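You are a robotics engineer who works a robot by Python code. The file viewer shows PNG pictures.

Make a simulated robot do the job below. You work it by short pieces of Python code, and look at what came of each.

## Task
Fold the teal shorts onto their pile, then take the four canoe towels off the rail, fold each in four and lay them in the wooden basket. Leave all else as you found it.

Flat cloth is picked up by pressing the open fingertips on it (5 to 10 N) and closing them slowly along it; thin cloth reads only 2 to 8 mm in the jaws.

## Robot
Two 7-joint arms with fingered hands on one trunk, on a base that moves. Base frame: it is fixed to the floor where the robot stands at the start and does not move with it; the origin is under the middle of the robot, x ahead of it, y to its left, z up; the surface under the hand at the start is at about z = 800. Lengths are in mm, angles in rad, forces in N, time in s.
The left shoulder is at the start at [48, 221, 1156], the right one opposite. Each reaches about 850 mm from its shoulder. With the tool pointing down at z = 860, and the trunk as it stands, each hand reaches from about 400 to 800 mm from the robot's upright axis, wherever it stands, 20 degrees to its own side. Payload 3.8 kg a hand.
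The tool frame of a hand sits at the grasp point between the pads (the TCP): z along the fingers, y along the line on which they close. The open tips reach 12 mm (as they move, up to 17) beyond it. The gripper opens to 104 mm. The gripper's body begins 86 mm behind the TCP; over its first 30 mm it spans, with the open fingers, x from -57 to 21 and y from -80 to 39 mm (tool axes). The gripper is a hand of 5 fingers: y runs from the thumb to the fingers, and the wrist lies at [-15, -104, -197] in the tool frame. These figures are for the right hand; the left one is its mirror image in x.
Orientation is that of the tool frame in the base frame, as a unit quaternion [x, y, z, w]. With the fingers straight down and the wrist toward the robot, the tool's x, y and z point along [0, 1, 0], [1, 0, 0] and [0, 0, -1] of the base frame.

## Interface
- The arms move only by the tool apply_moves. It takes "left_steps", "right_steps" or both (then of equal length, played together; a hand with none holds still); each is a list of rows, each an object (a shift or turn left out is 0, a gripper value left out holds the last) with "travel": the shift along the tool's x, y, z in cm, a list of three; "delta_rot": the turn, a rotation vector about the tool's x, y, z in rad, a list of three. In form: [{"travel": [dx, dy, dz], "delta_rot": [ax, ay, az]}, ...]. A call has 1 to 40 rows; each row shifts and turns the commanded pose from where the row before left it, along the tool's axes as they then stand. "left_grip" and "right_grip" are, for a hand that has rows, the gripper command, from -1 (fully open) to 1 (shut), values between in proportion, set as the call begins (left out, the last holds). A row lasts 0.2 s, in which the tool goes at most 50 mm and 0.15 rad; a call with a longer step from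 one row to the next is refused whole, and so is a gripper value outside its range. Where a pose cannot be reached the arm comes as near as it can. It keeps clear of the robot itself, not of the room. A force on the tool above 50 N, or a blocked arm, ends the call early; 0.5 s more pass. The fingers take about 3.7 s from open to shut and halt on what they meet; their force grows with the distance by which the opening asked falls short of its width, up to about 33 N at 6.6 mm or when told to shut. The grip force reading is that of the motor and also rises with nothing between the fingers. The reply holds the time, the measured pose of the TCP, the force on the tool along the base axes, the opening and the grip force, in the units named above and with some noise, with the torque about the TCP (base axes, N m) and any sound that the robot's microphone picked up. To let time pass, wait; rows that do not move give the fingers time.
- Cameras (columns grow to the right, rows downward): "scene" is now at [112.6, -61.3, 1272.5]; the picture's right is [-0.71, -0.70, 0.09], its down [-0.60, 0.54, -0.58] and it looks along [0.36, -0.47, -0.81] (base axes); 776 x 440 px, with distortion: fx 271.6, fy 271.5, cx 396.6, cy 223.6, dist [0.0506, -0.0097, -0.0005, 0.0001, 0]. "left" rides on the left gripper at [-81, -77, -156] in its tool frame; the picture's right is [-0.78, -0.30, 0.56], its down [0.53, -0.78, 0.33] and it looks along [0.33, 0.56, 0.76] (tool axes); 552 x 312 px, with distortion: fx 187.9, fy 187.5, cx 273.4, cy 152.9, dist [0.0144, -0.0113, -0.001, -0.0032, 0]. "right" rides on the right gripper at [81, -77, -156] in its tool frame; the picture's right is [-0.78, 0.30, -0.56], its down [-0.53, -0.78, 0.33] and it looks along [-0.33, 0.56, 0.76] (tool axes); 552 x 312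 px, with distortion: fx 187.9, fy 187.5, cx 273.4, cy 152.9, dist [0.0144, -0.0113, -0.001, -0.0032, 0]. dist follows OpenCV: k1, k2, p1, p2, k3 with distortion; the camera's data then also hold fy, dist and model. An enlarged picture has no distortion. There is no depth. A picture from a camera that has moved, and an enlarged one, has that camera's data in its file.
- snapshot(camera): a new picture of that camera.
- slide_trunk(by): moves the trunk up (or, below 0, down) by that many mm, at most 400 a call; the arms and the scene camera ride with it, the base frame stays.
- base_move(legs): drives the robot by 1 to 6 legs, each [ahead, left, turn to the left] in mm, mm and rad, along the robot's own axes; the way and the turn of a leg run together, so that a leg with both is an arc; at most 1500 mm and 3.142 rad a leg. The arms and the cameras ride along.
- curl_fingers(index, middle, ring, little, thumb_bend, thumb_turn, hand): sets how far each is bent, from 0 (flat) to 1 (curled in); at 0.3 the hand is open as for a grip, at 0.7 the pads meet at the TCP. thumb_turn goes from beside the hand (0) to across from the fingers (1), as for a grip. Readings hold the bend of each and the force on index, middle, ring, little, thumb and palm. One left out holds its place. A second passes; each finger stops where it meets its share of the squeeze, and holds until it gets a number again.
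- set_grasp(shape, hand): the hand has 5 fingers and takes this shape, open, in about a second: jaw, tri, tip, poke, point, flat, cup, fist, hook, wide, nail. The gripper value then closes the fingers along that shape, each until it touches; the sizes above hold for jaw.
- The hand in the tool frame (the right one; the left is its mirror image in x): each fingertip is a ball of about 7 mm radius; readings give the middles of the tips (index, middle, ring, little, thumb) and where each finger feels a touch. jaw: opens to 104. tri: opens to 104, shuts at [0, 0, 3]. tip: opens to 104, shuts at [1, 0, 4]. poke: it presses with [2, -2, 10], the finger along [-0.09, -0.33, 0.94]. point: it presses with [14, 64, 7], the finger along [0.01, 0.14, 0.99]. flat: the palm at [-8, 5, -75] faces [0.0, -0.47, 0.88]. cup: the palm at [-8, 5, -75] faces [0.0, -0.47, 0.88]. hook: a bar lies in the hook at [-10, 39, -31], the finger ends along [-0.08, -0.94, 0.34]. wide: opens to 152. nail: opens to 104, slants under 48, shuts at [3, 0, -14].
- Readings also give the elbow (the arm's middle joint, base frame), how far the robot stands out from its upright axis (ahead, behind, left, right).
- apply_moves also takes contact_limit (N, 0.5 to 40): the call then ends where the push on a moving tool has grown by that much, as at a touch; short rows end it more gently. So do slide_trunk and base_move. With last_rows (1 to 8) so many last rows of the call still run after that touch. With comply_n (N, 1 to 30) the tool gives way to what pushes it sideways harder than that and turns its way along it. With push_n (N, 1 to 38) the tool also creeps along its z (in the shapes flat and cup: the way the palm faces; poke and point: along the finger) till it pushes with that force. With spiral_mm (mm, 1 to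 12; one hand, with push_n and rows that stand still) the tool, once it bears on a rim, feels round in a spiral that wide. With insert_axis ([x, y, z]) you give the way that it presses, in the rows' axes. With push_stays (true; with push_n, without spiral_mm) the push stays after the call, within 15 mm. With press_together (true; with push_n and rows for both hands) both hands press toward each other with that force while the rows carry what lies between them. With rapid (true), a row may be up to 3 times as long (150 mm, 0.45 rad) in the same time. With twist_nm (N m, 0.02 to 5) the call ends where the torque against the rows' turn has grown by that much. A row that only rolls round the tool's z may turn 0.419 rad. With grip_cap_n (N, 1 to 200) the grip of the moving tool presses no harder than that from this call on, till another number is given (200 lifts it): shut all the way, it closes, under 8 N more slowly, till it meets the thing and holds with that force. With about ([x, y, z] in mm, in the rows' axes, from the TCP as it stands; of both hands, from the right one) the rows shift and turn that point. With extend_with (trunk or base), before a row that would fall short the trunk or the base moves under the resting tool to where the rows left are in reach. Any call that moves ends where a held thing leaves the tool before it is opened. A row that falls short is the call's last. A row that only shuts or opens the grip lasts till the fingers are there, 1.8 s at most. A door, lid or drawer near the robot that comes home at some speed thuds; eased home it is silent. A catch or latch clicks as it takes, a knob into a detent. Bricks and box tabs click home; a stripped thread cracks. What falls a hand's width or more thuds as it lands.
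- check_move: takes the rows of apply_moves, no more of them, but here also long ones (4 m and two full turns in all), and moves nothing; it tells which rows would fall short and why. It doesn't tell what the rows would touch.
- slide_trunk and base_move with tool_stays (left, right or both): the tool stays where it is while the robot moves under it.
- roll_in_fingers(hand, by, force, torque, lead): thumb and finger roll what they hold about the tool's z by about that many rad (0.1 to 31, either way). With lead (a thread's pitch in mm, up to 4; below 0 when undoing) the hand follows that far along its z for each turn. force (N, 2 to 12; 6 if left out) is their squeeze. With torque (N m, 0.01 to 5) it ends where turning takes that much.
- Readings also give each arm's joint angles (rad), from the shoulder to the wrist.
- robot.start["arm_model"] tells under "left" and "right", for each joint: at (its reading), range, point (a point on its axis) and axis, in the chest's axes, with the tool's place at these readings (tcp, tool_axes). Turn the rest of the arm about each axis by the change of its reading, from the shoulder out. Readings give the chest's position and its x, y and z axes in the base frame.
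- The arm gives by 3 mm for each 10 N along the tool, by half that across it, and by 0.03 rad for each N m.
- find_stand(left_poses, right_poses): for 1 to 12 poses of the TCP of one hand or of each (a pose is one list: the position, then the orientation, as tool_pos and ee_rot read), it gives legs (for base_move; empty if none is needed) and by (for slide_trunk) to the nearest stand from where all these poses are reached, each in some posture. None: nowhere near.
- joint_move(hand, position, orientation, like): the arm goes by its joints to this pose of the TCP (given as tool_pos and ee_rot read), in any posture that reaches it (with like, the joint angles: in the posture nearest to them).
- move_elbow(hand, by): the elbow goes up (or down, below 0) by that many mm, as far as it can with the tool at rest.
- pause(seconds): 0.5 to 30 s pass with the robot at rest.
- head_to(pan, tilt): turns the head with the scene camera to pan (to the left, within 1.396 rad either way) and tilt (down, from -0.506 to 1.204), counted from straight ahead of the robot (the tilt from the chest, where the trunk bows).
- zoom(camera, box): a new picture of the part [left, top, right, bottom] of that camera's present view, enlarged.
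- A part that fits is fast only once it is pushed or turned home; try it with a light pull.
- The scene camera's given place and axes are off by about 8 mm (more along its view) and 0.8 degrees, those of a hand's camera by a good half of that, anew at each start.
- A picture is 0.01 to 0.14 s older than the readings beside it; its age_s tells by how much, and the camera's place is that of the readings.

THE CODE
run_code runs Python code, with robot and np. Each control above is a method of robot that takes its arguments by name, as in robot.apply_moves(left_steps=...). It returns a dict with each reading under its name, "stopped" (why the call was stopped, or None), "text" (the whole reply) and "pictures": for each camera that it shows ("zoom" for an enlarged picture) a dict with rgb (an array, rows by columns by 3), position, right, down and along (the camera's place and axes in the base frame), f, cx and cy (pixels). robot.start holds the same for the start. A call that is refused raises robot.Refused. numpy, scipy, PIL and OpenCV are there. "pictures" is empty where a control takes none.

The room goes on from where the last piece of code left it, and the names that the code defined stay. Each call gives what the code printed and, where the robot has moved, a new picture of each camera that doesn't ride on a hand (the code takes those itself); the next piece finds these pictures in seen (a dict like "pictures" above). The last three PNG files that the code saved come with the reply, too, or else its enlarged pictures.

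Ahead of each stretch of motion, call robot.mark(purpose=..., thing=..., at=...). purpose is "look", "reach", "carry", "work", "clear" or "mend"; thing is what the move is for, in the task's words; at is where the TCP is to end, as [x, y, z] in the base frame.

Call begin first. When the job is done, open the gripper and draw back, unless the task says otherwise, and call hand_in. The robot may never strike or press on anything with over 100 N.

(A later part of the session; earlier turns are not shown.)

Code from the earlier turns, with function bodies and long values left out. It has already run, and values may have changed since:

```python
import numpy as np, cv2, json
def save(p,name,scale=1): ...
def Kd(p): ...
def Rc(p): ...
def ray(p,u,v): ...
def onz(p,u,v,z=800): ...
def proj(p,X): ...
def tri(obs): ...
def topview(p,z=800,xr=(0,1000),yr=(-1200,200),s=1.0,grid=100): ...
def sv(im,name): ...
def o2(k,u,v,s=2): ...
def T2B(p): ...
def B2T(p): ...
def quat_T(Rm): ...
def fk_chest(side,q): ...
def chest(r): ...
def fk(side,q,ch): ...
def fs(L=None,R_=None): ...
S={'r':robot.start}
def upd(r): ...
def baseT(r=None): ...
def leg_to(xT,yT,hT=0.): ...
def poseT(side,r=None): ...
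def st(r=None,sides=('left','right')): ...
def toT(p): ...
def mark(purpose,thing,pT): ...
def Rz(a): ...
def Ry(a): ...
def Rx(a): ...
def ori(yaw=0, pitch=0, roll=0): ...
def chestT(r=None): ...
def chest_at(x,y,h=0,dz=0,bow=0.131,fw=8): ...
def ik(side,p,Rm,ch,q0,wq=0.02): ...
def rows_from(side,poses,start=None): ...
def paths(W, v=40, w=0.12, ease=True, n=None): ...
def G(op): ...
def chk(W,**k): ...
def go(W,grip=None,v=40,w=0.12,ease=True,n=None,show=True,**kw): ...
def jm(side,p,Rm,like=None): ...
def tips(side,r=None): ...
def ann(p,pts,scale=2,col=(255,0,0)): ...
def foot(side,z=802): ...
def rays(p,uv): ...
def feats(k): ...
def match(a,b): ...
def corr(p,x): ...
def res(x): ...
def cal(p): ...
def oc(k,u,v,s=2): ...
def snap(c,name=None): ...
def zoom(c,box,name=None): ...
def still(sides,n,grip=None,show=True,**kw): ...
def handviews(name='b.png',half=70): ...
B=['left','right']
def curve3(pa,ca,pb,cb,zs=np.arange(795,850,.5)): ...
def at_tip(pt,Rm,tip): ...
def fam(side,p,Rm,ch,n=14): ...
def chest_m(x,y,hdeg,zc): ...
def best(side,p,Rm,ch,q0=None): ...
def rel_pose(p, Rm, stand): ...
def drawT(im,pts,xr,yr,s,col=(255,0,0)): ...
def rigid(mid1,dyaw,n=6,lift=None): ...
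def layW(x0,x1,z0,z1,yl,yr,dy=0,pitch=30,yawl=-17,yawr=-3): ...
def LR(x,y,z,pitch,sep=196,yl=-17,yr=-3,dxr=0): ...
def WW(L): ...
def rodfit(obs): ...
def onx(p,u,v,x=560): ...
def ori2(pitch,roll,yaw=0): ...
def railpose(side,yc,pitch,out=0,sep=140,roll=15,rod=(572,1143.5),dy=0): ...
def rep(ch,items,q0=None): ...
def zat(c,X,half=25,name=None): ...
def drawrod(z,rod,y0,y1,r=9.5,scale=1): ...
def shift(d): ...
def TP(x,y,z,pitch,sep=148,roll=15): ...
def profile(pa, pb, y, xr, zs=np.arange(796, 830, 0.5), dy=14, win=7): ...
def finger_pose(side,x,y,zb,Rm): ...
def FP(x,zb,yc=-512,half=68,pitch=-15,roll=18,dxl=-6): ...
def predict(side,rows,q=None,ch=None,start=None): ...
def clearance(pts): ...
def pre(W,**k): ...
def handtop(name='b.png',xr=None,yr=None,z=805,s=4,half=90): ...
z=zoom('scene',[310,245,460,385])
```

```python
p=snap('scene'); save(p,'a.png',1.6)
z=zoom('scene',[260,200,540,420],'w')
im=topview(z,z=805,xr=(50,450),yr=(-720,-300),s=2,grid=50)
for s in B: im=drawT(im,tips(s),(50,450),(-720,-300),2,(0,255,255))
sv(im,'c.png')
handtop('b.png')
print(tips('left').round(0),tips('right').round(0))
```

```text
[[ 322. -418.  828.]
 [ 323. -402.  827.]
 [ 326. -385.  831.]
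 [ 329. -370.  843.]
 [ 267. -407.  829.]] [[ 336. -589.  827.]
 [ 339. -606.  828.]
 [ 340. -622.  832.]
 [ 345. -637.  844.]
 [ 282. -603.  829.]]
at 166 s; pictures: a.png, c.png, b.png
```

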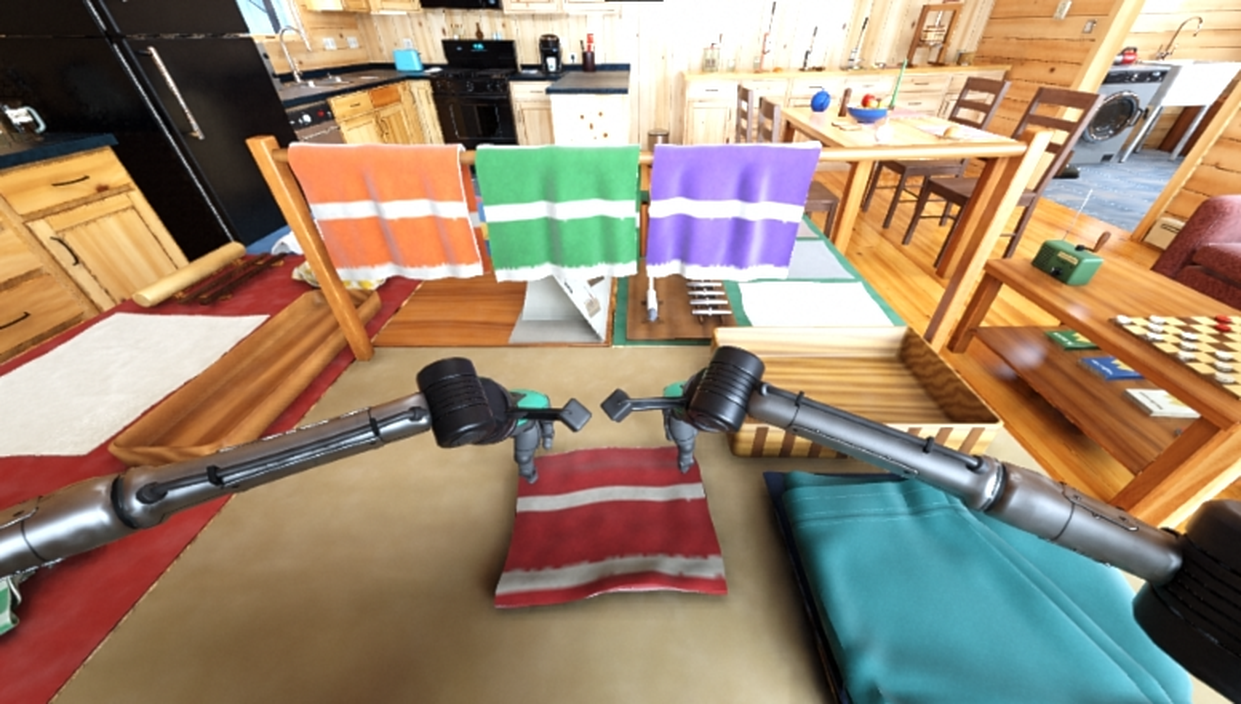

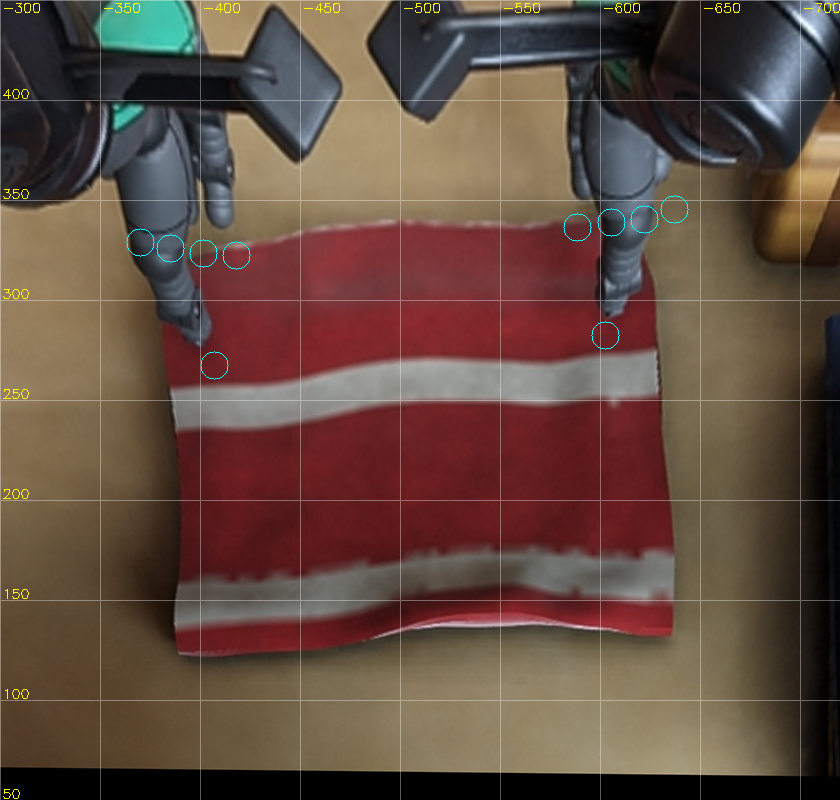

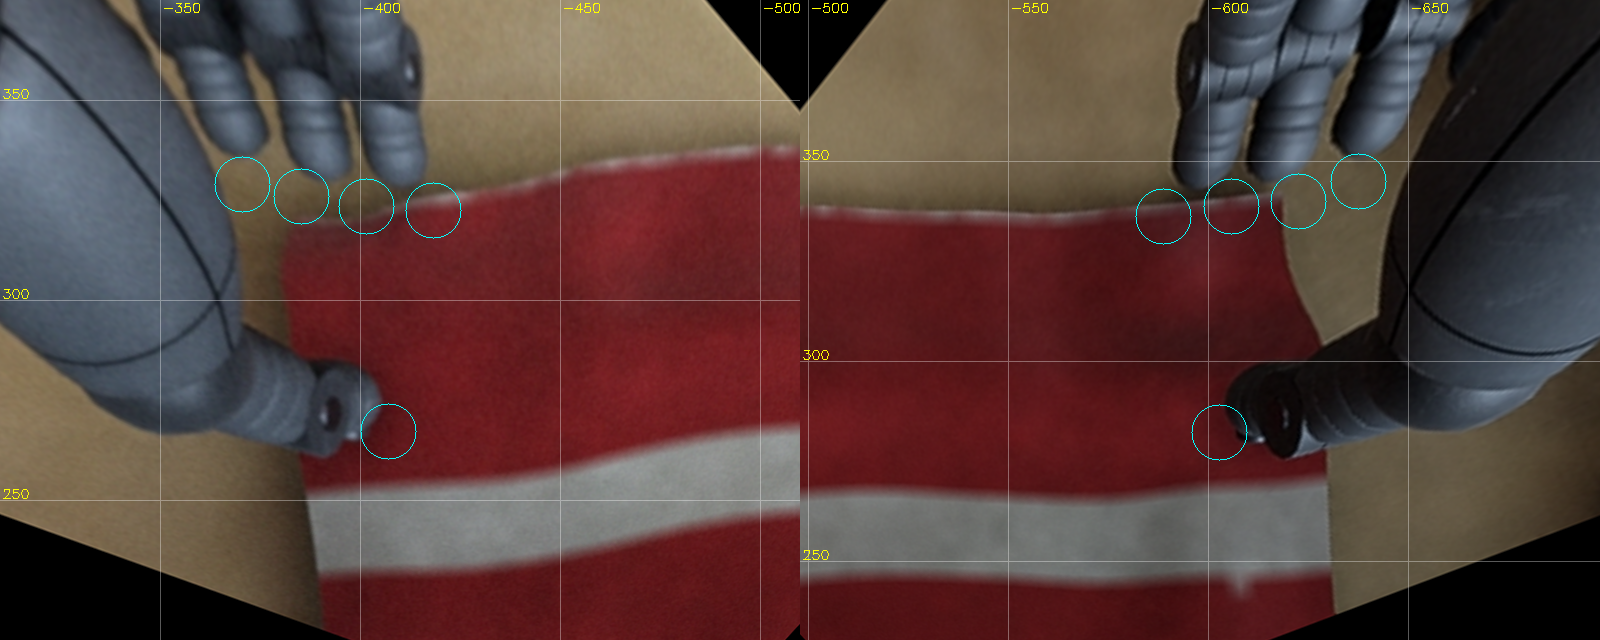

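```python
def idx_pose(s,xy,yaw,z,op=35):
    t=np.array(S['r'][s+'_fingertips'])[0].copy(); t[1]=op/2+7.5
    Rm=ori(yaw); p=np.array([xy[0],xy[1],0.])-Rm@t; p[2]=z
    return p,Rm
W={'left':[idx_pose('left',(320,-420),-15,821)],'right':[idx_pose('right',(333,-585),30,821)]}
print(W['left'][0][0],W['right'][0][0]); pre(W); chk(W)
mark('mend','red canoe towel: upper hem',W['right'][0][0])
go(W,grip=G(35))
still(B,6,push_n=7)
print(tips('left').round(0),tips('right').round(0))
handtop('b.png')
```

```text
[ 297.25 -408.31  821.  ] [ 314.45 -602.87  821.  ]
left end elbow [  -6. -114. 1063.] min room 173 min margin 0.68
right end elbow [  11. -912. 1039.] min room 98 min margin 0.80
5 rows: every row is in reach
left fingertips at the last pose, as now bent (base frame): [[533.0, -498.0, 817.0], [540.0, -482.0, 817.0], [549.0, -468.0, 822.0], [558.0, -456.0, 834.0], [486.0, -466.0, 818.0]]
right fingertips at the last pose, as now bent (base frame): [[507.0, -659.0, 817.0], [512.0, -675.0, 817.0], [517.0, -691.0, 821.0], [525.0, -705.0, 833.0], [457.0, -681.0, 818.0]]
t 168.6 stopped: None | base [-258.447, -530.887, -0.004] chest [-248.75 -529.33 1151.9 ] bow 0.142 travel [-224.0, 232.0] out [640.0, 390.0, 480.0, 460.0]
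  left [ 297.2  -408.09  821.  ] y [0.97, -0.25, -0.0] z [-0.0, 0.0, -1.0] F [-0.02  0.1   0.  ] open 35.7 gf 0.1 ff [0.0, 0.1, 0.0, 0.1, 0.0, 0.0]
     q [1.3, 0.822, -1.436, 1.798, 0.773, -1.012, 0.885] elbow [  -6.19 -114.54 1062.  ]
  right [ 314.39 -600.86  821.1 ] y [0.87, 0.5, 0.0] z [-0.0, 0.01, -1.0] F [ 0.24 -0.15  0.  ] open 35.7 gf 0.0 ff [0.0, 0.0, 0.1, 0.0, 0.0, 0.1]
     q [1.23, 0.681, -1.314, 1.641, 0.92, -0.944, 0.492] elbow [  11.76 -911.52 1040.  ]
   left joints allow a turn about the tool's z of : [2.269, -2.793]
   right joints allow a turn about the tool's z of : [2.443, -1.745]
   stops so far : 1
t 170.3 stopped: None | base [-258.447, -530.887, -0.004] chest [-250.47 -529.43 1151.8 ] bow 0.140 travel [-224.0, 232.0] out [640.0, 390.0, 480.0, 460.0]
  left [ 297.44 -408.24  813.3 ] y [0.97, -0.25, -0.0] z [-0.0, 0.0, -1.0] F [-0.22 -0.36  7.9 ] open 33.8 gf 0.1 ff [0.0, 0.0, 0.1, 0.0, 0.0, 0.0]
     q [1.285, 0.813, -1.44, 1.78, 0.761, -0.997, 0.883] elbow [  -5.49 -116.23 1057.9 ]
  right [ 313.67 -600.42  813.9 ] y [0.87, 0.5, 0.0] z [-0.0, 0.01, -1.0] F [ 0.29 -0.34  7.7 ] open 34.6 gf 0.0 ff [0.1, 0.0, 0.0, 0.0, 0.0, 0.0]
     q [1.218, 0.672, -1.318, 1.625, 0.909, -0.932, 0.49] elbow [  11.11 -909.62 1036.  ]
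   left_mean force : [-0.07, 0.02, 3.81]
   right_mean force : [0.27, -0.43, 3.66]
   left joints allow a turn about the tool's z of : [2.269, -2.618]
   right joints allow a turn about the tool's z of : [2.443, -1.745]
   stops so far : 1
[[ 320. -420.  809.]
 [ 324. -405.  809.]
 [ 328. -387.  813.]
 [ 335. -373.  825.]
 [ 273. -402.  810.]] [[ 332. -583.  811.]
 [ 341. -597.  810.]
 [ 349. -611.  813.]
 [ 359. -624.  826.]
 [ 291. -612.  811.]]
at 170 s; pictures: scene, b.png
```

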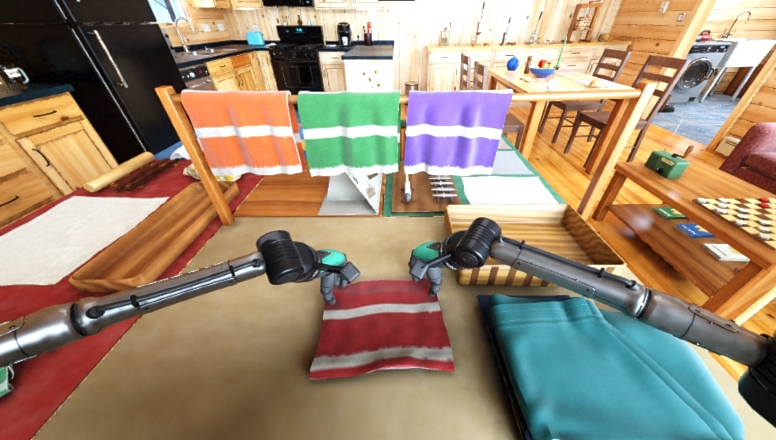

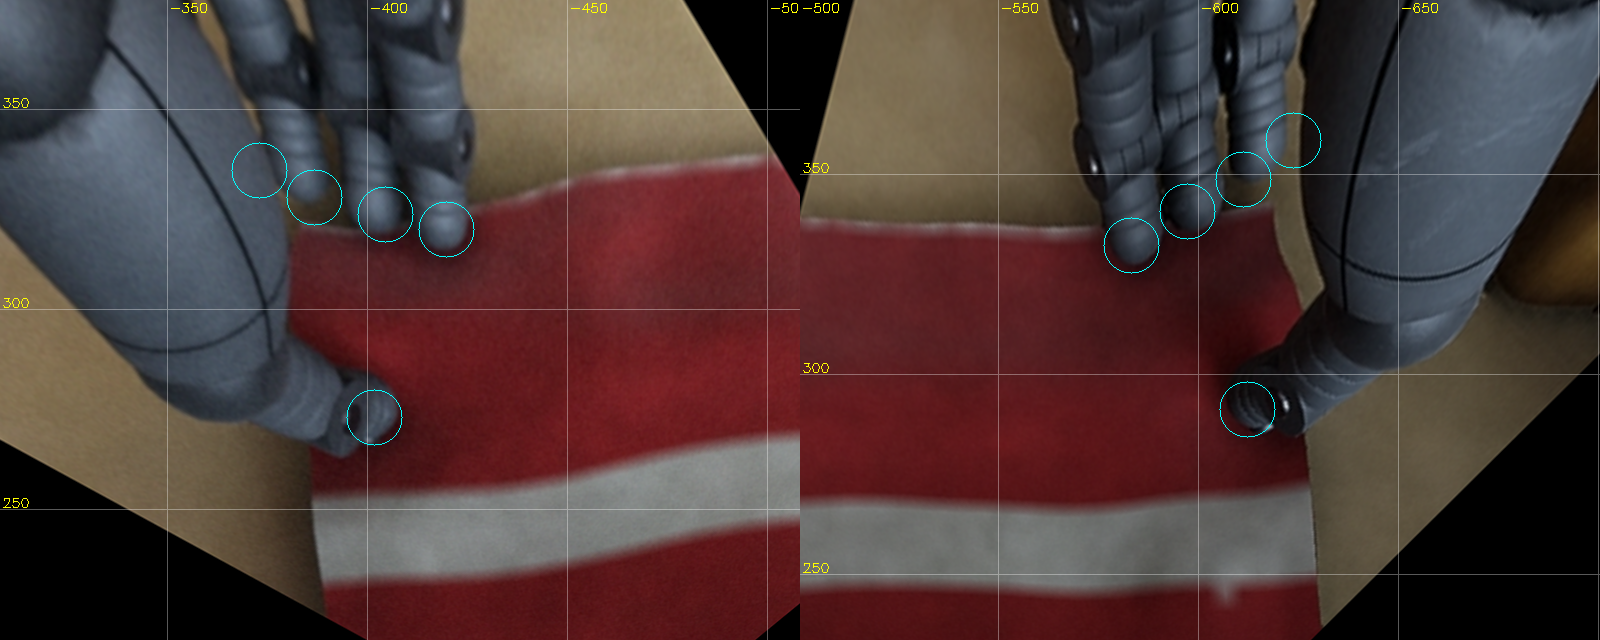

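```python
def rowsT(s,d,n,pad=0):
    Rm=poseT(s)[1]; t=(Rm.T@np.array(d,float))/10/n
    return [{'travel':[float(v) for v in t]} for _ in range(n)]+[{'travel':[0,0,0]} for _ in range(pad)]
r=upd(robot.apply_moves(left_steps=rowsT('left',(0,-3,0),6,3),right_steps=rowsT('right',(0,6,0),6,3),left_grip=1.0,right_grip=1.0,push_n=7)); st(sides=B)
print(r['text'][-500:])
handtop('b.png'); handviews('c.png')
```

```text
t 172.6 stopped: None | base [-258.544, -530.909, -0.004] chest [-250.37 -529.4  1151.8 ] bow 0.141 travel [-224.0, 232.0] out [630.0, 390.0, 480.0, 450.0]
  left [ 297.08 -411.1   812.6 ] y [0.97, -0.25, 0.0] z [0.0, 0.0, -1.0] F [-1.13  0.45  6.2 ] open 0.0 gf 33.1 ff [0.0, 0.0, 0.1, 0.0, 0.1, 0.1]
     q [1.283, 0.806, -1.44, 1.782, 0.752, -0.998, 0.89] elbow [  -5.41 -117.44 1056.9 ]
  right [ 313.84 -595.03  813.9 ] y [0.87, 0.5, 0.0] z [-0.0, 0.01, -1.0] F [-0.81 -0.5   6.1 ] open 0.0 gf 32.9 ff [0.1, 0.0, 0.0, 0.1, 0.0, 0.1]
     q [1.218, 0.658, -1.318, 1.621, 0.901, -0.937, 0.501] elbow [  12.35 -906.14 1035.  ]
   left_mean force : [-0.22, 0.47, 6.55]
   right_mean force : [-0.52, -0.91, 6.66]
   left joints allow a turn about the tool's z of : [2.269, -2.618]
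   right joints allow a turn about the tool's z of : [2.443, -1.571]
   stops so far : 1
 0.901, -0.937, 0.501]
right_elbow: [120.0, -899.0, 1035.0]
left joints allow a turn about the tool's z of: [2.269, -2.618]
right joints allow a turn about the tool's z of: [2.443, -1.571]
trunk travel left (down, up): [-224.0, 232.0]
robot x, y, heading: [-58.0, -471.8, -0.235]
stands out: [630.0, 390.0, 480.0, 450.0]
chest position: [-49.7, -472.2, 1151.8]
chest axes: [[0.964, -0.2261, -0.1401], [0.2284, 0.9736, 0.0001], [0.1364, -0.0321, 0.9901]]
head pan, tilt: [0.002, 0.501]
stops so far: 1
at 173 s; pictures: scene, b.png, c.png
```

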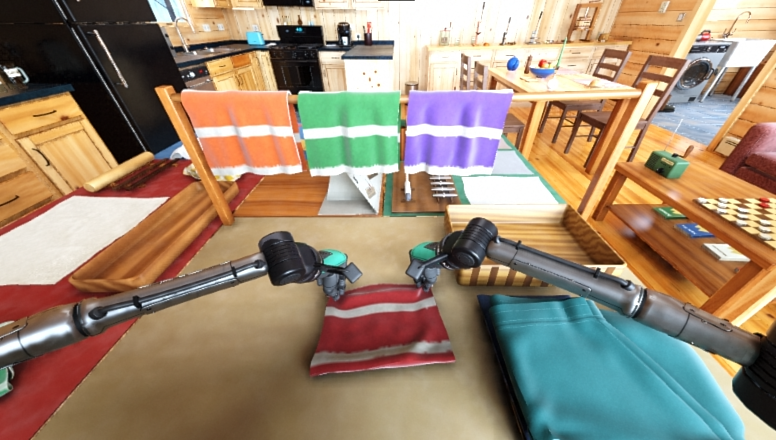

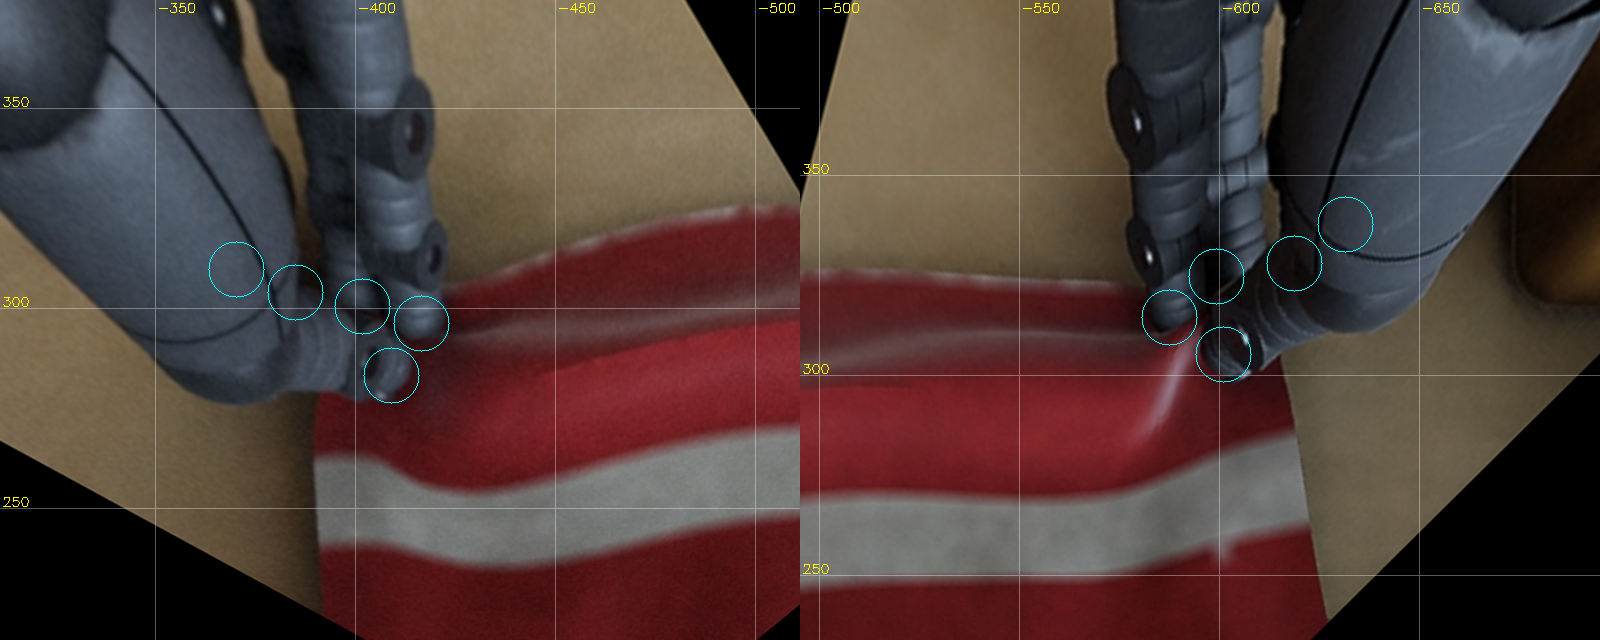

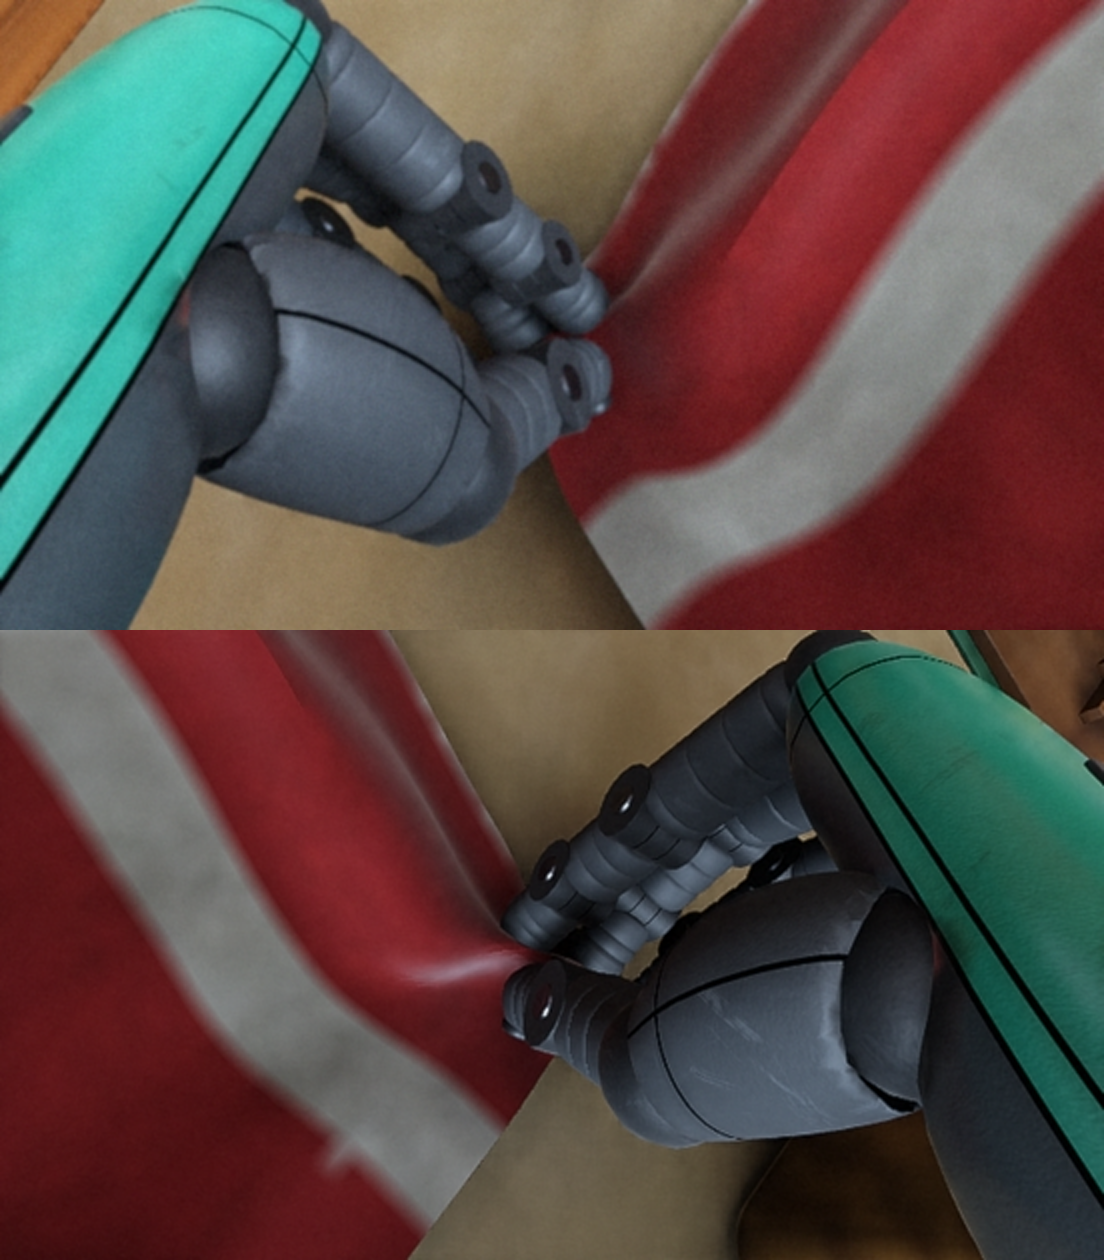

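```python
pl,Rl=poseT('left'); pr,Rr=poseT('right')
W={'left':[(pl+[-3,0,22],Rl),(pl+[-18,0,55],Rl)],'right':[(pr+[-3,0,22],Rr),(pr+[-18,0,55],Rr)]}
mark('mend','red canoe towel: upper layer',W['right'][-1][0])
go(W,v=18)
handviews('c.png',half=110)
z=zoom('scene',[280,220,490,400],'w'); save(z,'b.png',2)
```

```text
t 174.3 stopped: None | base [-258.544, -530.909, -0.004] chest [-248.6  -529.09 1151.8 ] bow 0.142 travel [-224.0, 232.0] out [610.0, 390.0, 500.0, 460.0]
  left [ 279.01 -411.13  864.  ] y [0.97, -0.25, -0.0] z [0.0, 0.0, -1.0] F [ 0.14 -0.17  0.1 ] open 0.0 gf 33.3 ff [0.0, 0.0, 0.0, 0.0, 0.0, 0.0]
     q [1.335, 0.869, -1.382, 1.922, 0.819, -1.115, 0.895] elbow [ -11.59 -103.38 1074.1 ]
  right [ 296.76 -595.35  865.4 ] y [0.87, 0.5, 0.0] z [-0.0, 0.0, -1.0] F [ 0.44 -0.1  -0.4 ] open 0.0 gf 33.1 ff [0.0, 0.0, 0.0, 0.0, 0.0, 0.1]
     q [1.269, 0.714, -1.269, 1.765, 0.934, -1.061, 0.541] elbow [  10.47 -920.04 1052.  ]
   left joints allow a turn about the tool's z of : [3.316, -2.443]
   right joints allow a turn about the tool's z of : [2.793, -2.094]
   stops so far : 1
at 174 s; pictures: scene, c.png, b.png
```

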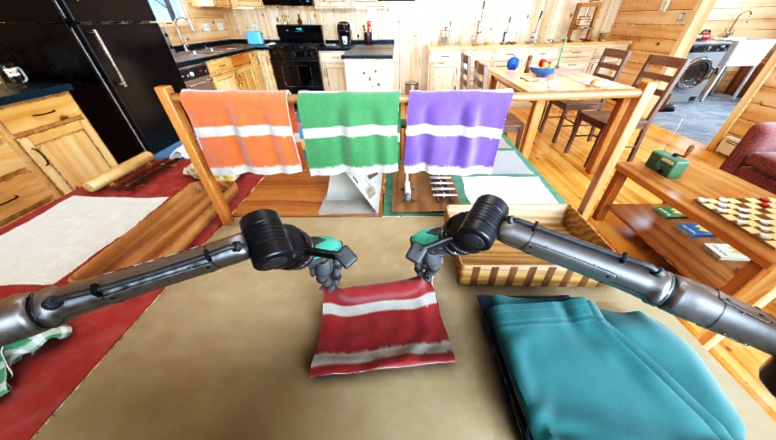

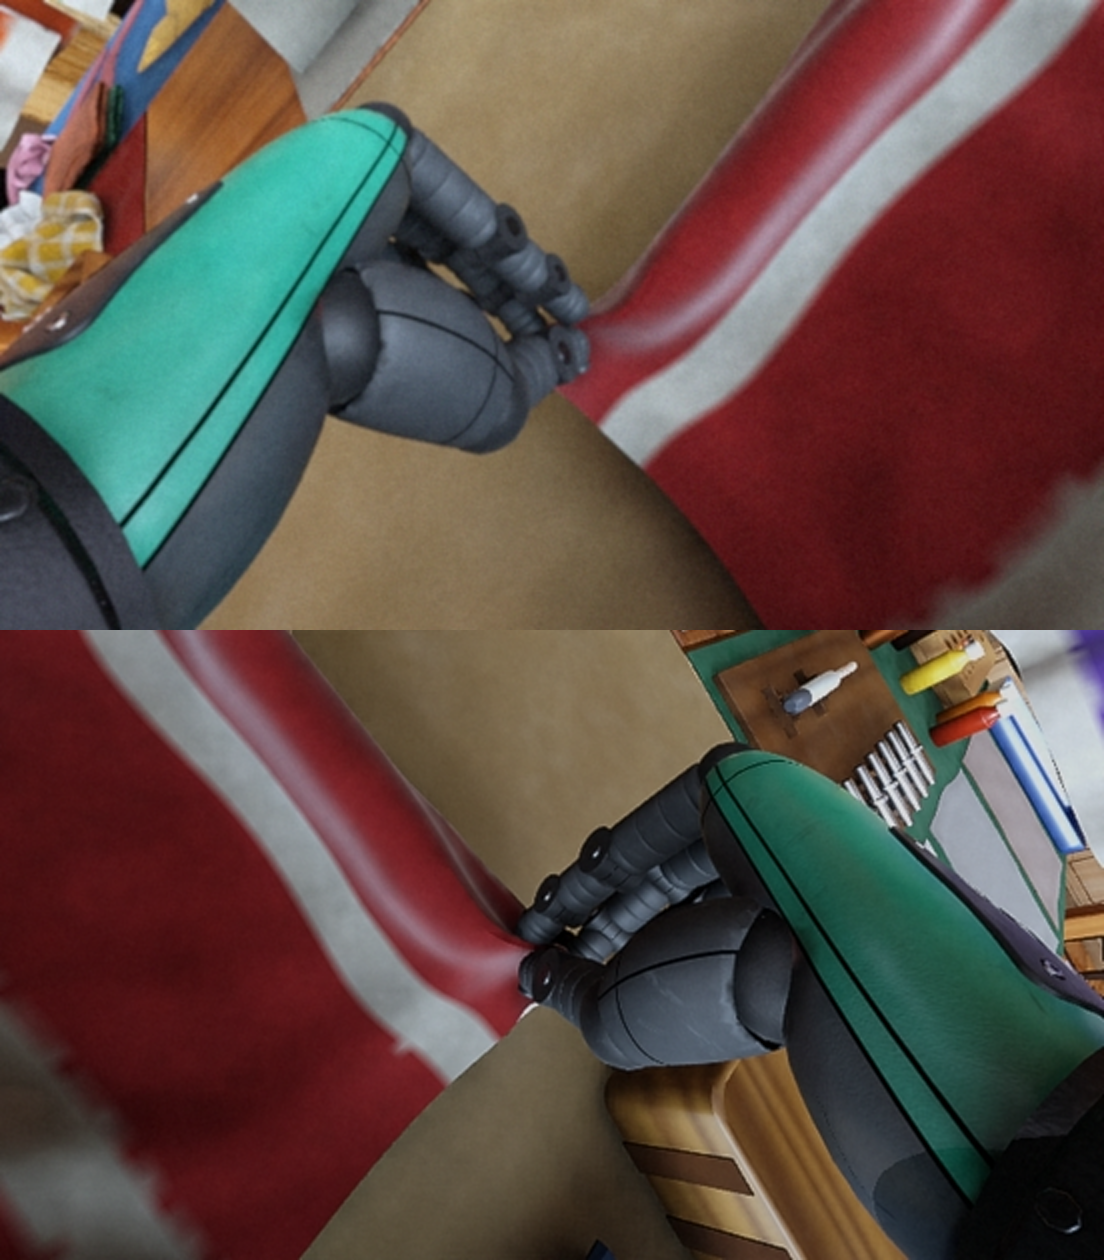

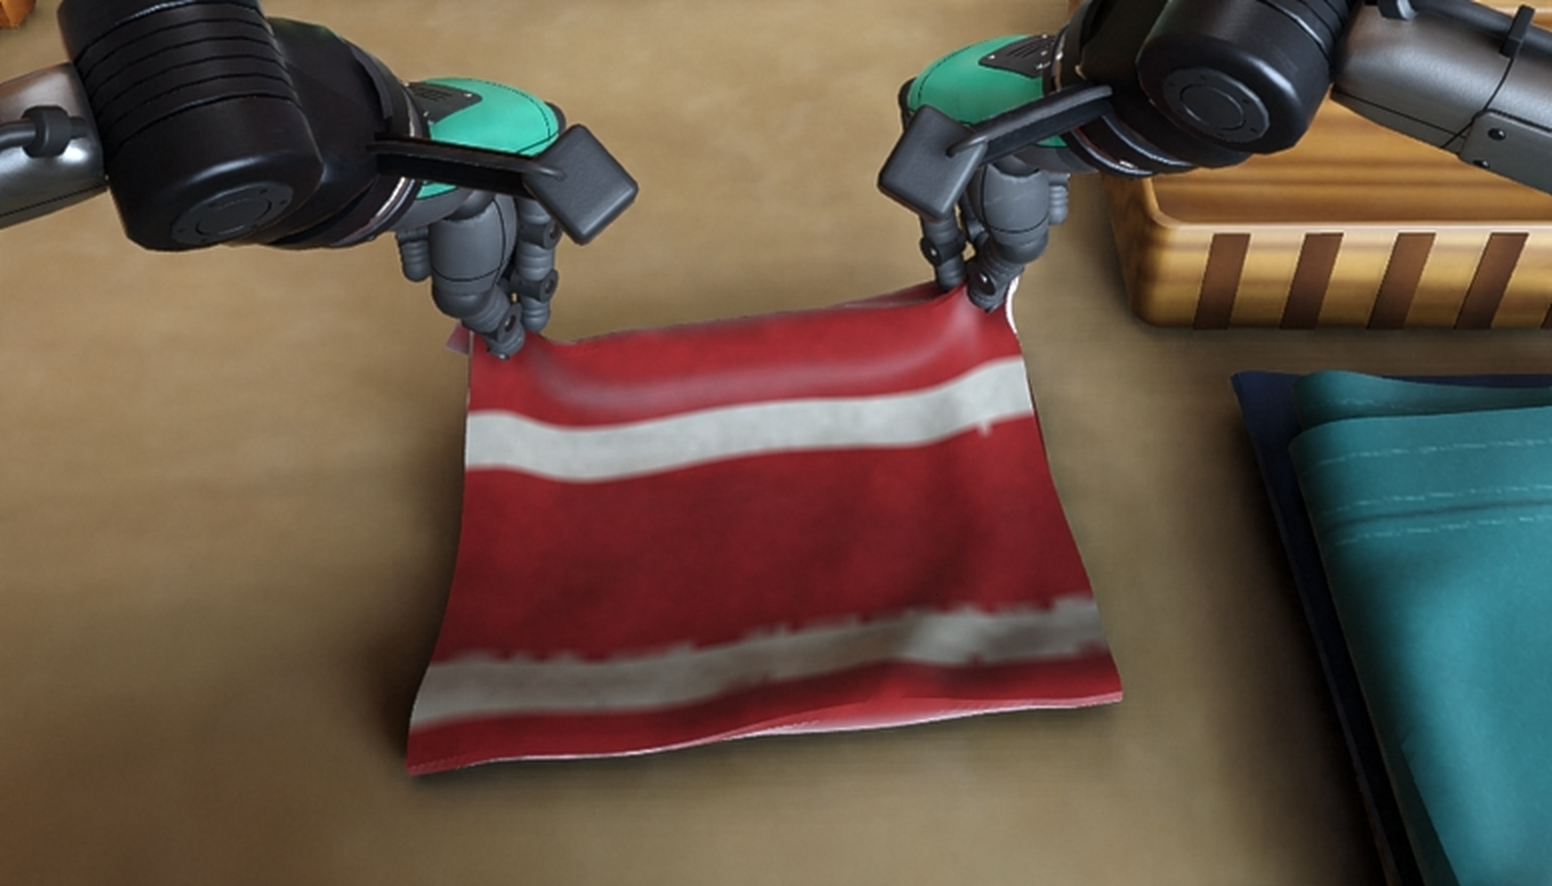

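```python
zl=zat('scene',poseT('left')[0]+[-20,10,-20],37); zr=zat('scene',poseT('right')[0]+[-20,-10,-20],37)
sv(np.vstack([zl['rgb'],zr['rgb']]),'b.png')
ims=[]
for s in B:
    zz=zat(s,poseT(s)[0]+[-15,10 if s=='left' else -10,-15],28); ims.append(cv2.resize(zz['rgb'],None,fx=1.6,fy=1.6,interpolation=cv2.INTER_CUBIC))
sv(np.vstack(ims),'c.png')
sv(np.vstack([cv2.resize(snap(s)['rgb'],None,fx=2,fy=2,interpolation=cv2.INTER_CUBIC) for s in B]),'a.png')
```

```text
at 174 s; pictures: b.png, c.png, a.png
```

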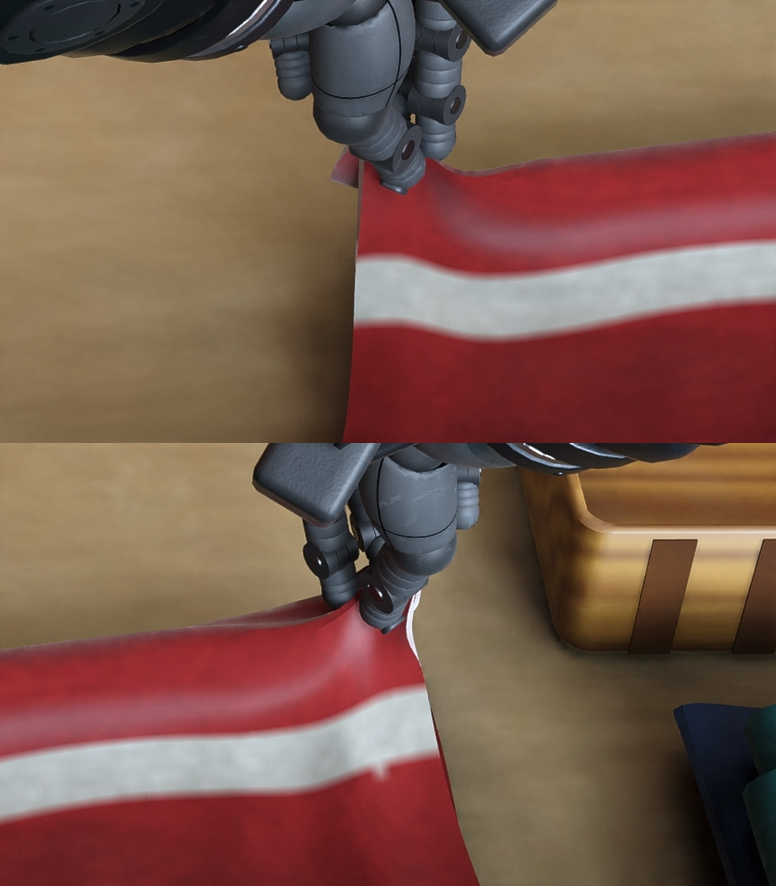

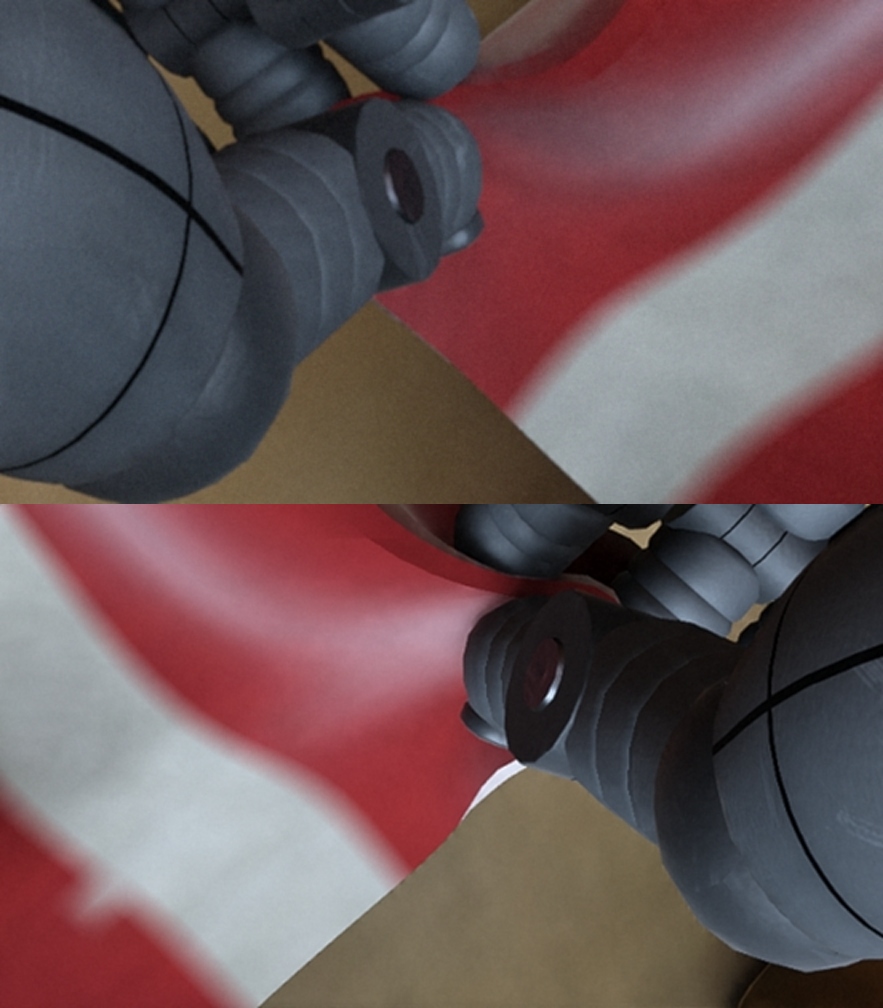

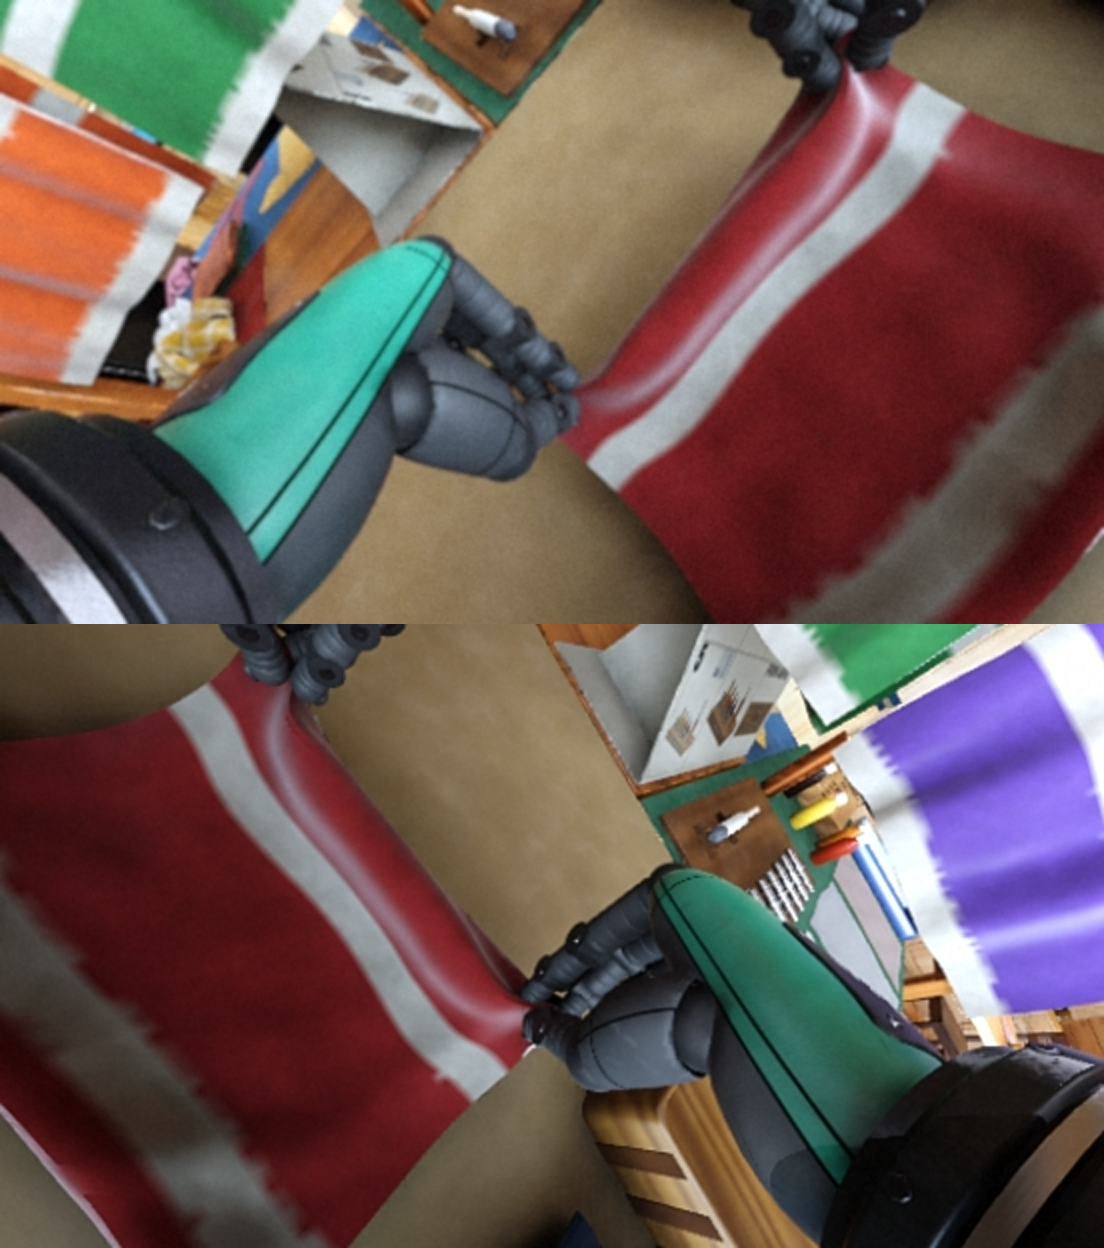

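```python
pl,Rl=poseT('left'); pr,Rr=poseT('right')
W={'left':[([305,-411,850],Rl),([318,-411,832],Rl),([310,-411,817],Rl)],'right':[([320,-595,850],Rr),([331,-595,832],Rr),([323,-595,817],Rr)]}
mark('mend','red canoe towel: lay the hem back',W['right'][-1][0])
go(W,v=16,show=False)
still(B,5,grip=G(38),show=False)
W={'left':[([311,-412,830],Rl),([328,-424,842],ori(-75))],'right':[([324,-594,830],Rr),([335,-584,842],ori(75))]}
pre(W); chk(W)
mark('mend','red canoe towel: overhang',W['right'][-1][0])
go(W,v=20,w=0.14)
z=zoom('scene',[260,200,540,420],'w')
im=topview(z,z=805,xr=(50,450),yr=(-720,-300),s=2,grid=50)
for s in B: im=drawT(im,tips(s),(50,450),(-720,-300),2,(0,255,255))
sv(im,'c.png')
handtop('b.png')
print(tips('left').round(0),tips('right').round(0))
```

```text
left end elbow [  30. -157. 1066.] min room 182 min margin 0.76
right end elbow [  44. -864. 1050.] min room 109 min margin 0.90
11 rows: every row is in reach
left fingertips at the last pose, as now bent (base frame): [[532.0, -529.0, 838.0], [549.0, -527.0, 838.0], [566.0, -528.0, 842.0], [581.0, -529.0, 854.0], [537.0, -474.0, 839.0]]
right fingertips at the last pose, as now bent (base frame): [[514.0, -633.0, 838.0], [529.0, -640.0, 838.0], [543.0, -649.0, 842.0], [558.0, -654.0, 854.0], [494.0, -683.0, 839.0]]
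t 181.3 stopped: None | base [-258.447, -530.887, -0.004] chest [-248.69 -529.11 1152.  ] bow 0.142 travel [-224.0, 232.0] out [660.0, 390.0, 450.0, 410.0]
  left [ 327.98 -424.6   841.8 ] y [0.26, -0.97, 0.0] z [0.0, -0.0, -1.0] F [-0.05 -0.22  0.1 ] open 39.5 gf 0.0 ff [0.1, 0.1, 0.0, 0.0, 0.0, 0.0]
     q [1.344, 0.634, -1.302, 1.265, 1.749, -1.051, -0.852] elbow [  28.7  -158.64 1062.9 ]
  right [ 334.37 -584.88  841.2 ] y [0.26, 0.97, 0.0] z [0.0, 0.0, -1.0] F [ 0.41 -0.01  0.1 ] open 38.8 gf 0.1 ff [0.0, 0.1, 0.0, 0.0, 0.0, 0.1]
     q [1.292, 0.494, -1.197, 1.206, 1.604, -1.087, -0.775] elbow [  41.79 -864.41 1045.9 ]
   left joints allow a turn about the tool's z of : [0.873, -3.316]
   right joints allow a turn about the tool's z of : [2.967, -0.698]
   stops so far : 1
[[ 329. -451.  838.]
 [ 345. -446.  838.]
 [ 362. -444.  842.]
 [ 377. -442.  854.]
 [ 321. -398.  839.]] [[ 335. -558.  837.]
 [ 351. -562.  837.]
 [ 367. -567.  841.]
 [ 382. -567.  852.]
 [ 328. -611.  838.]]
at 181 s; pictures: scene, c.png, b.png
```

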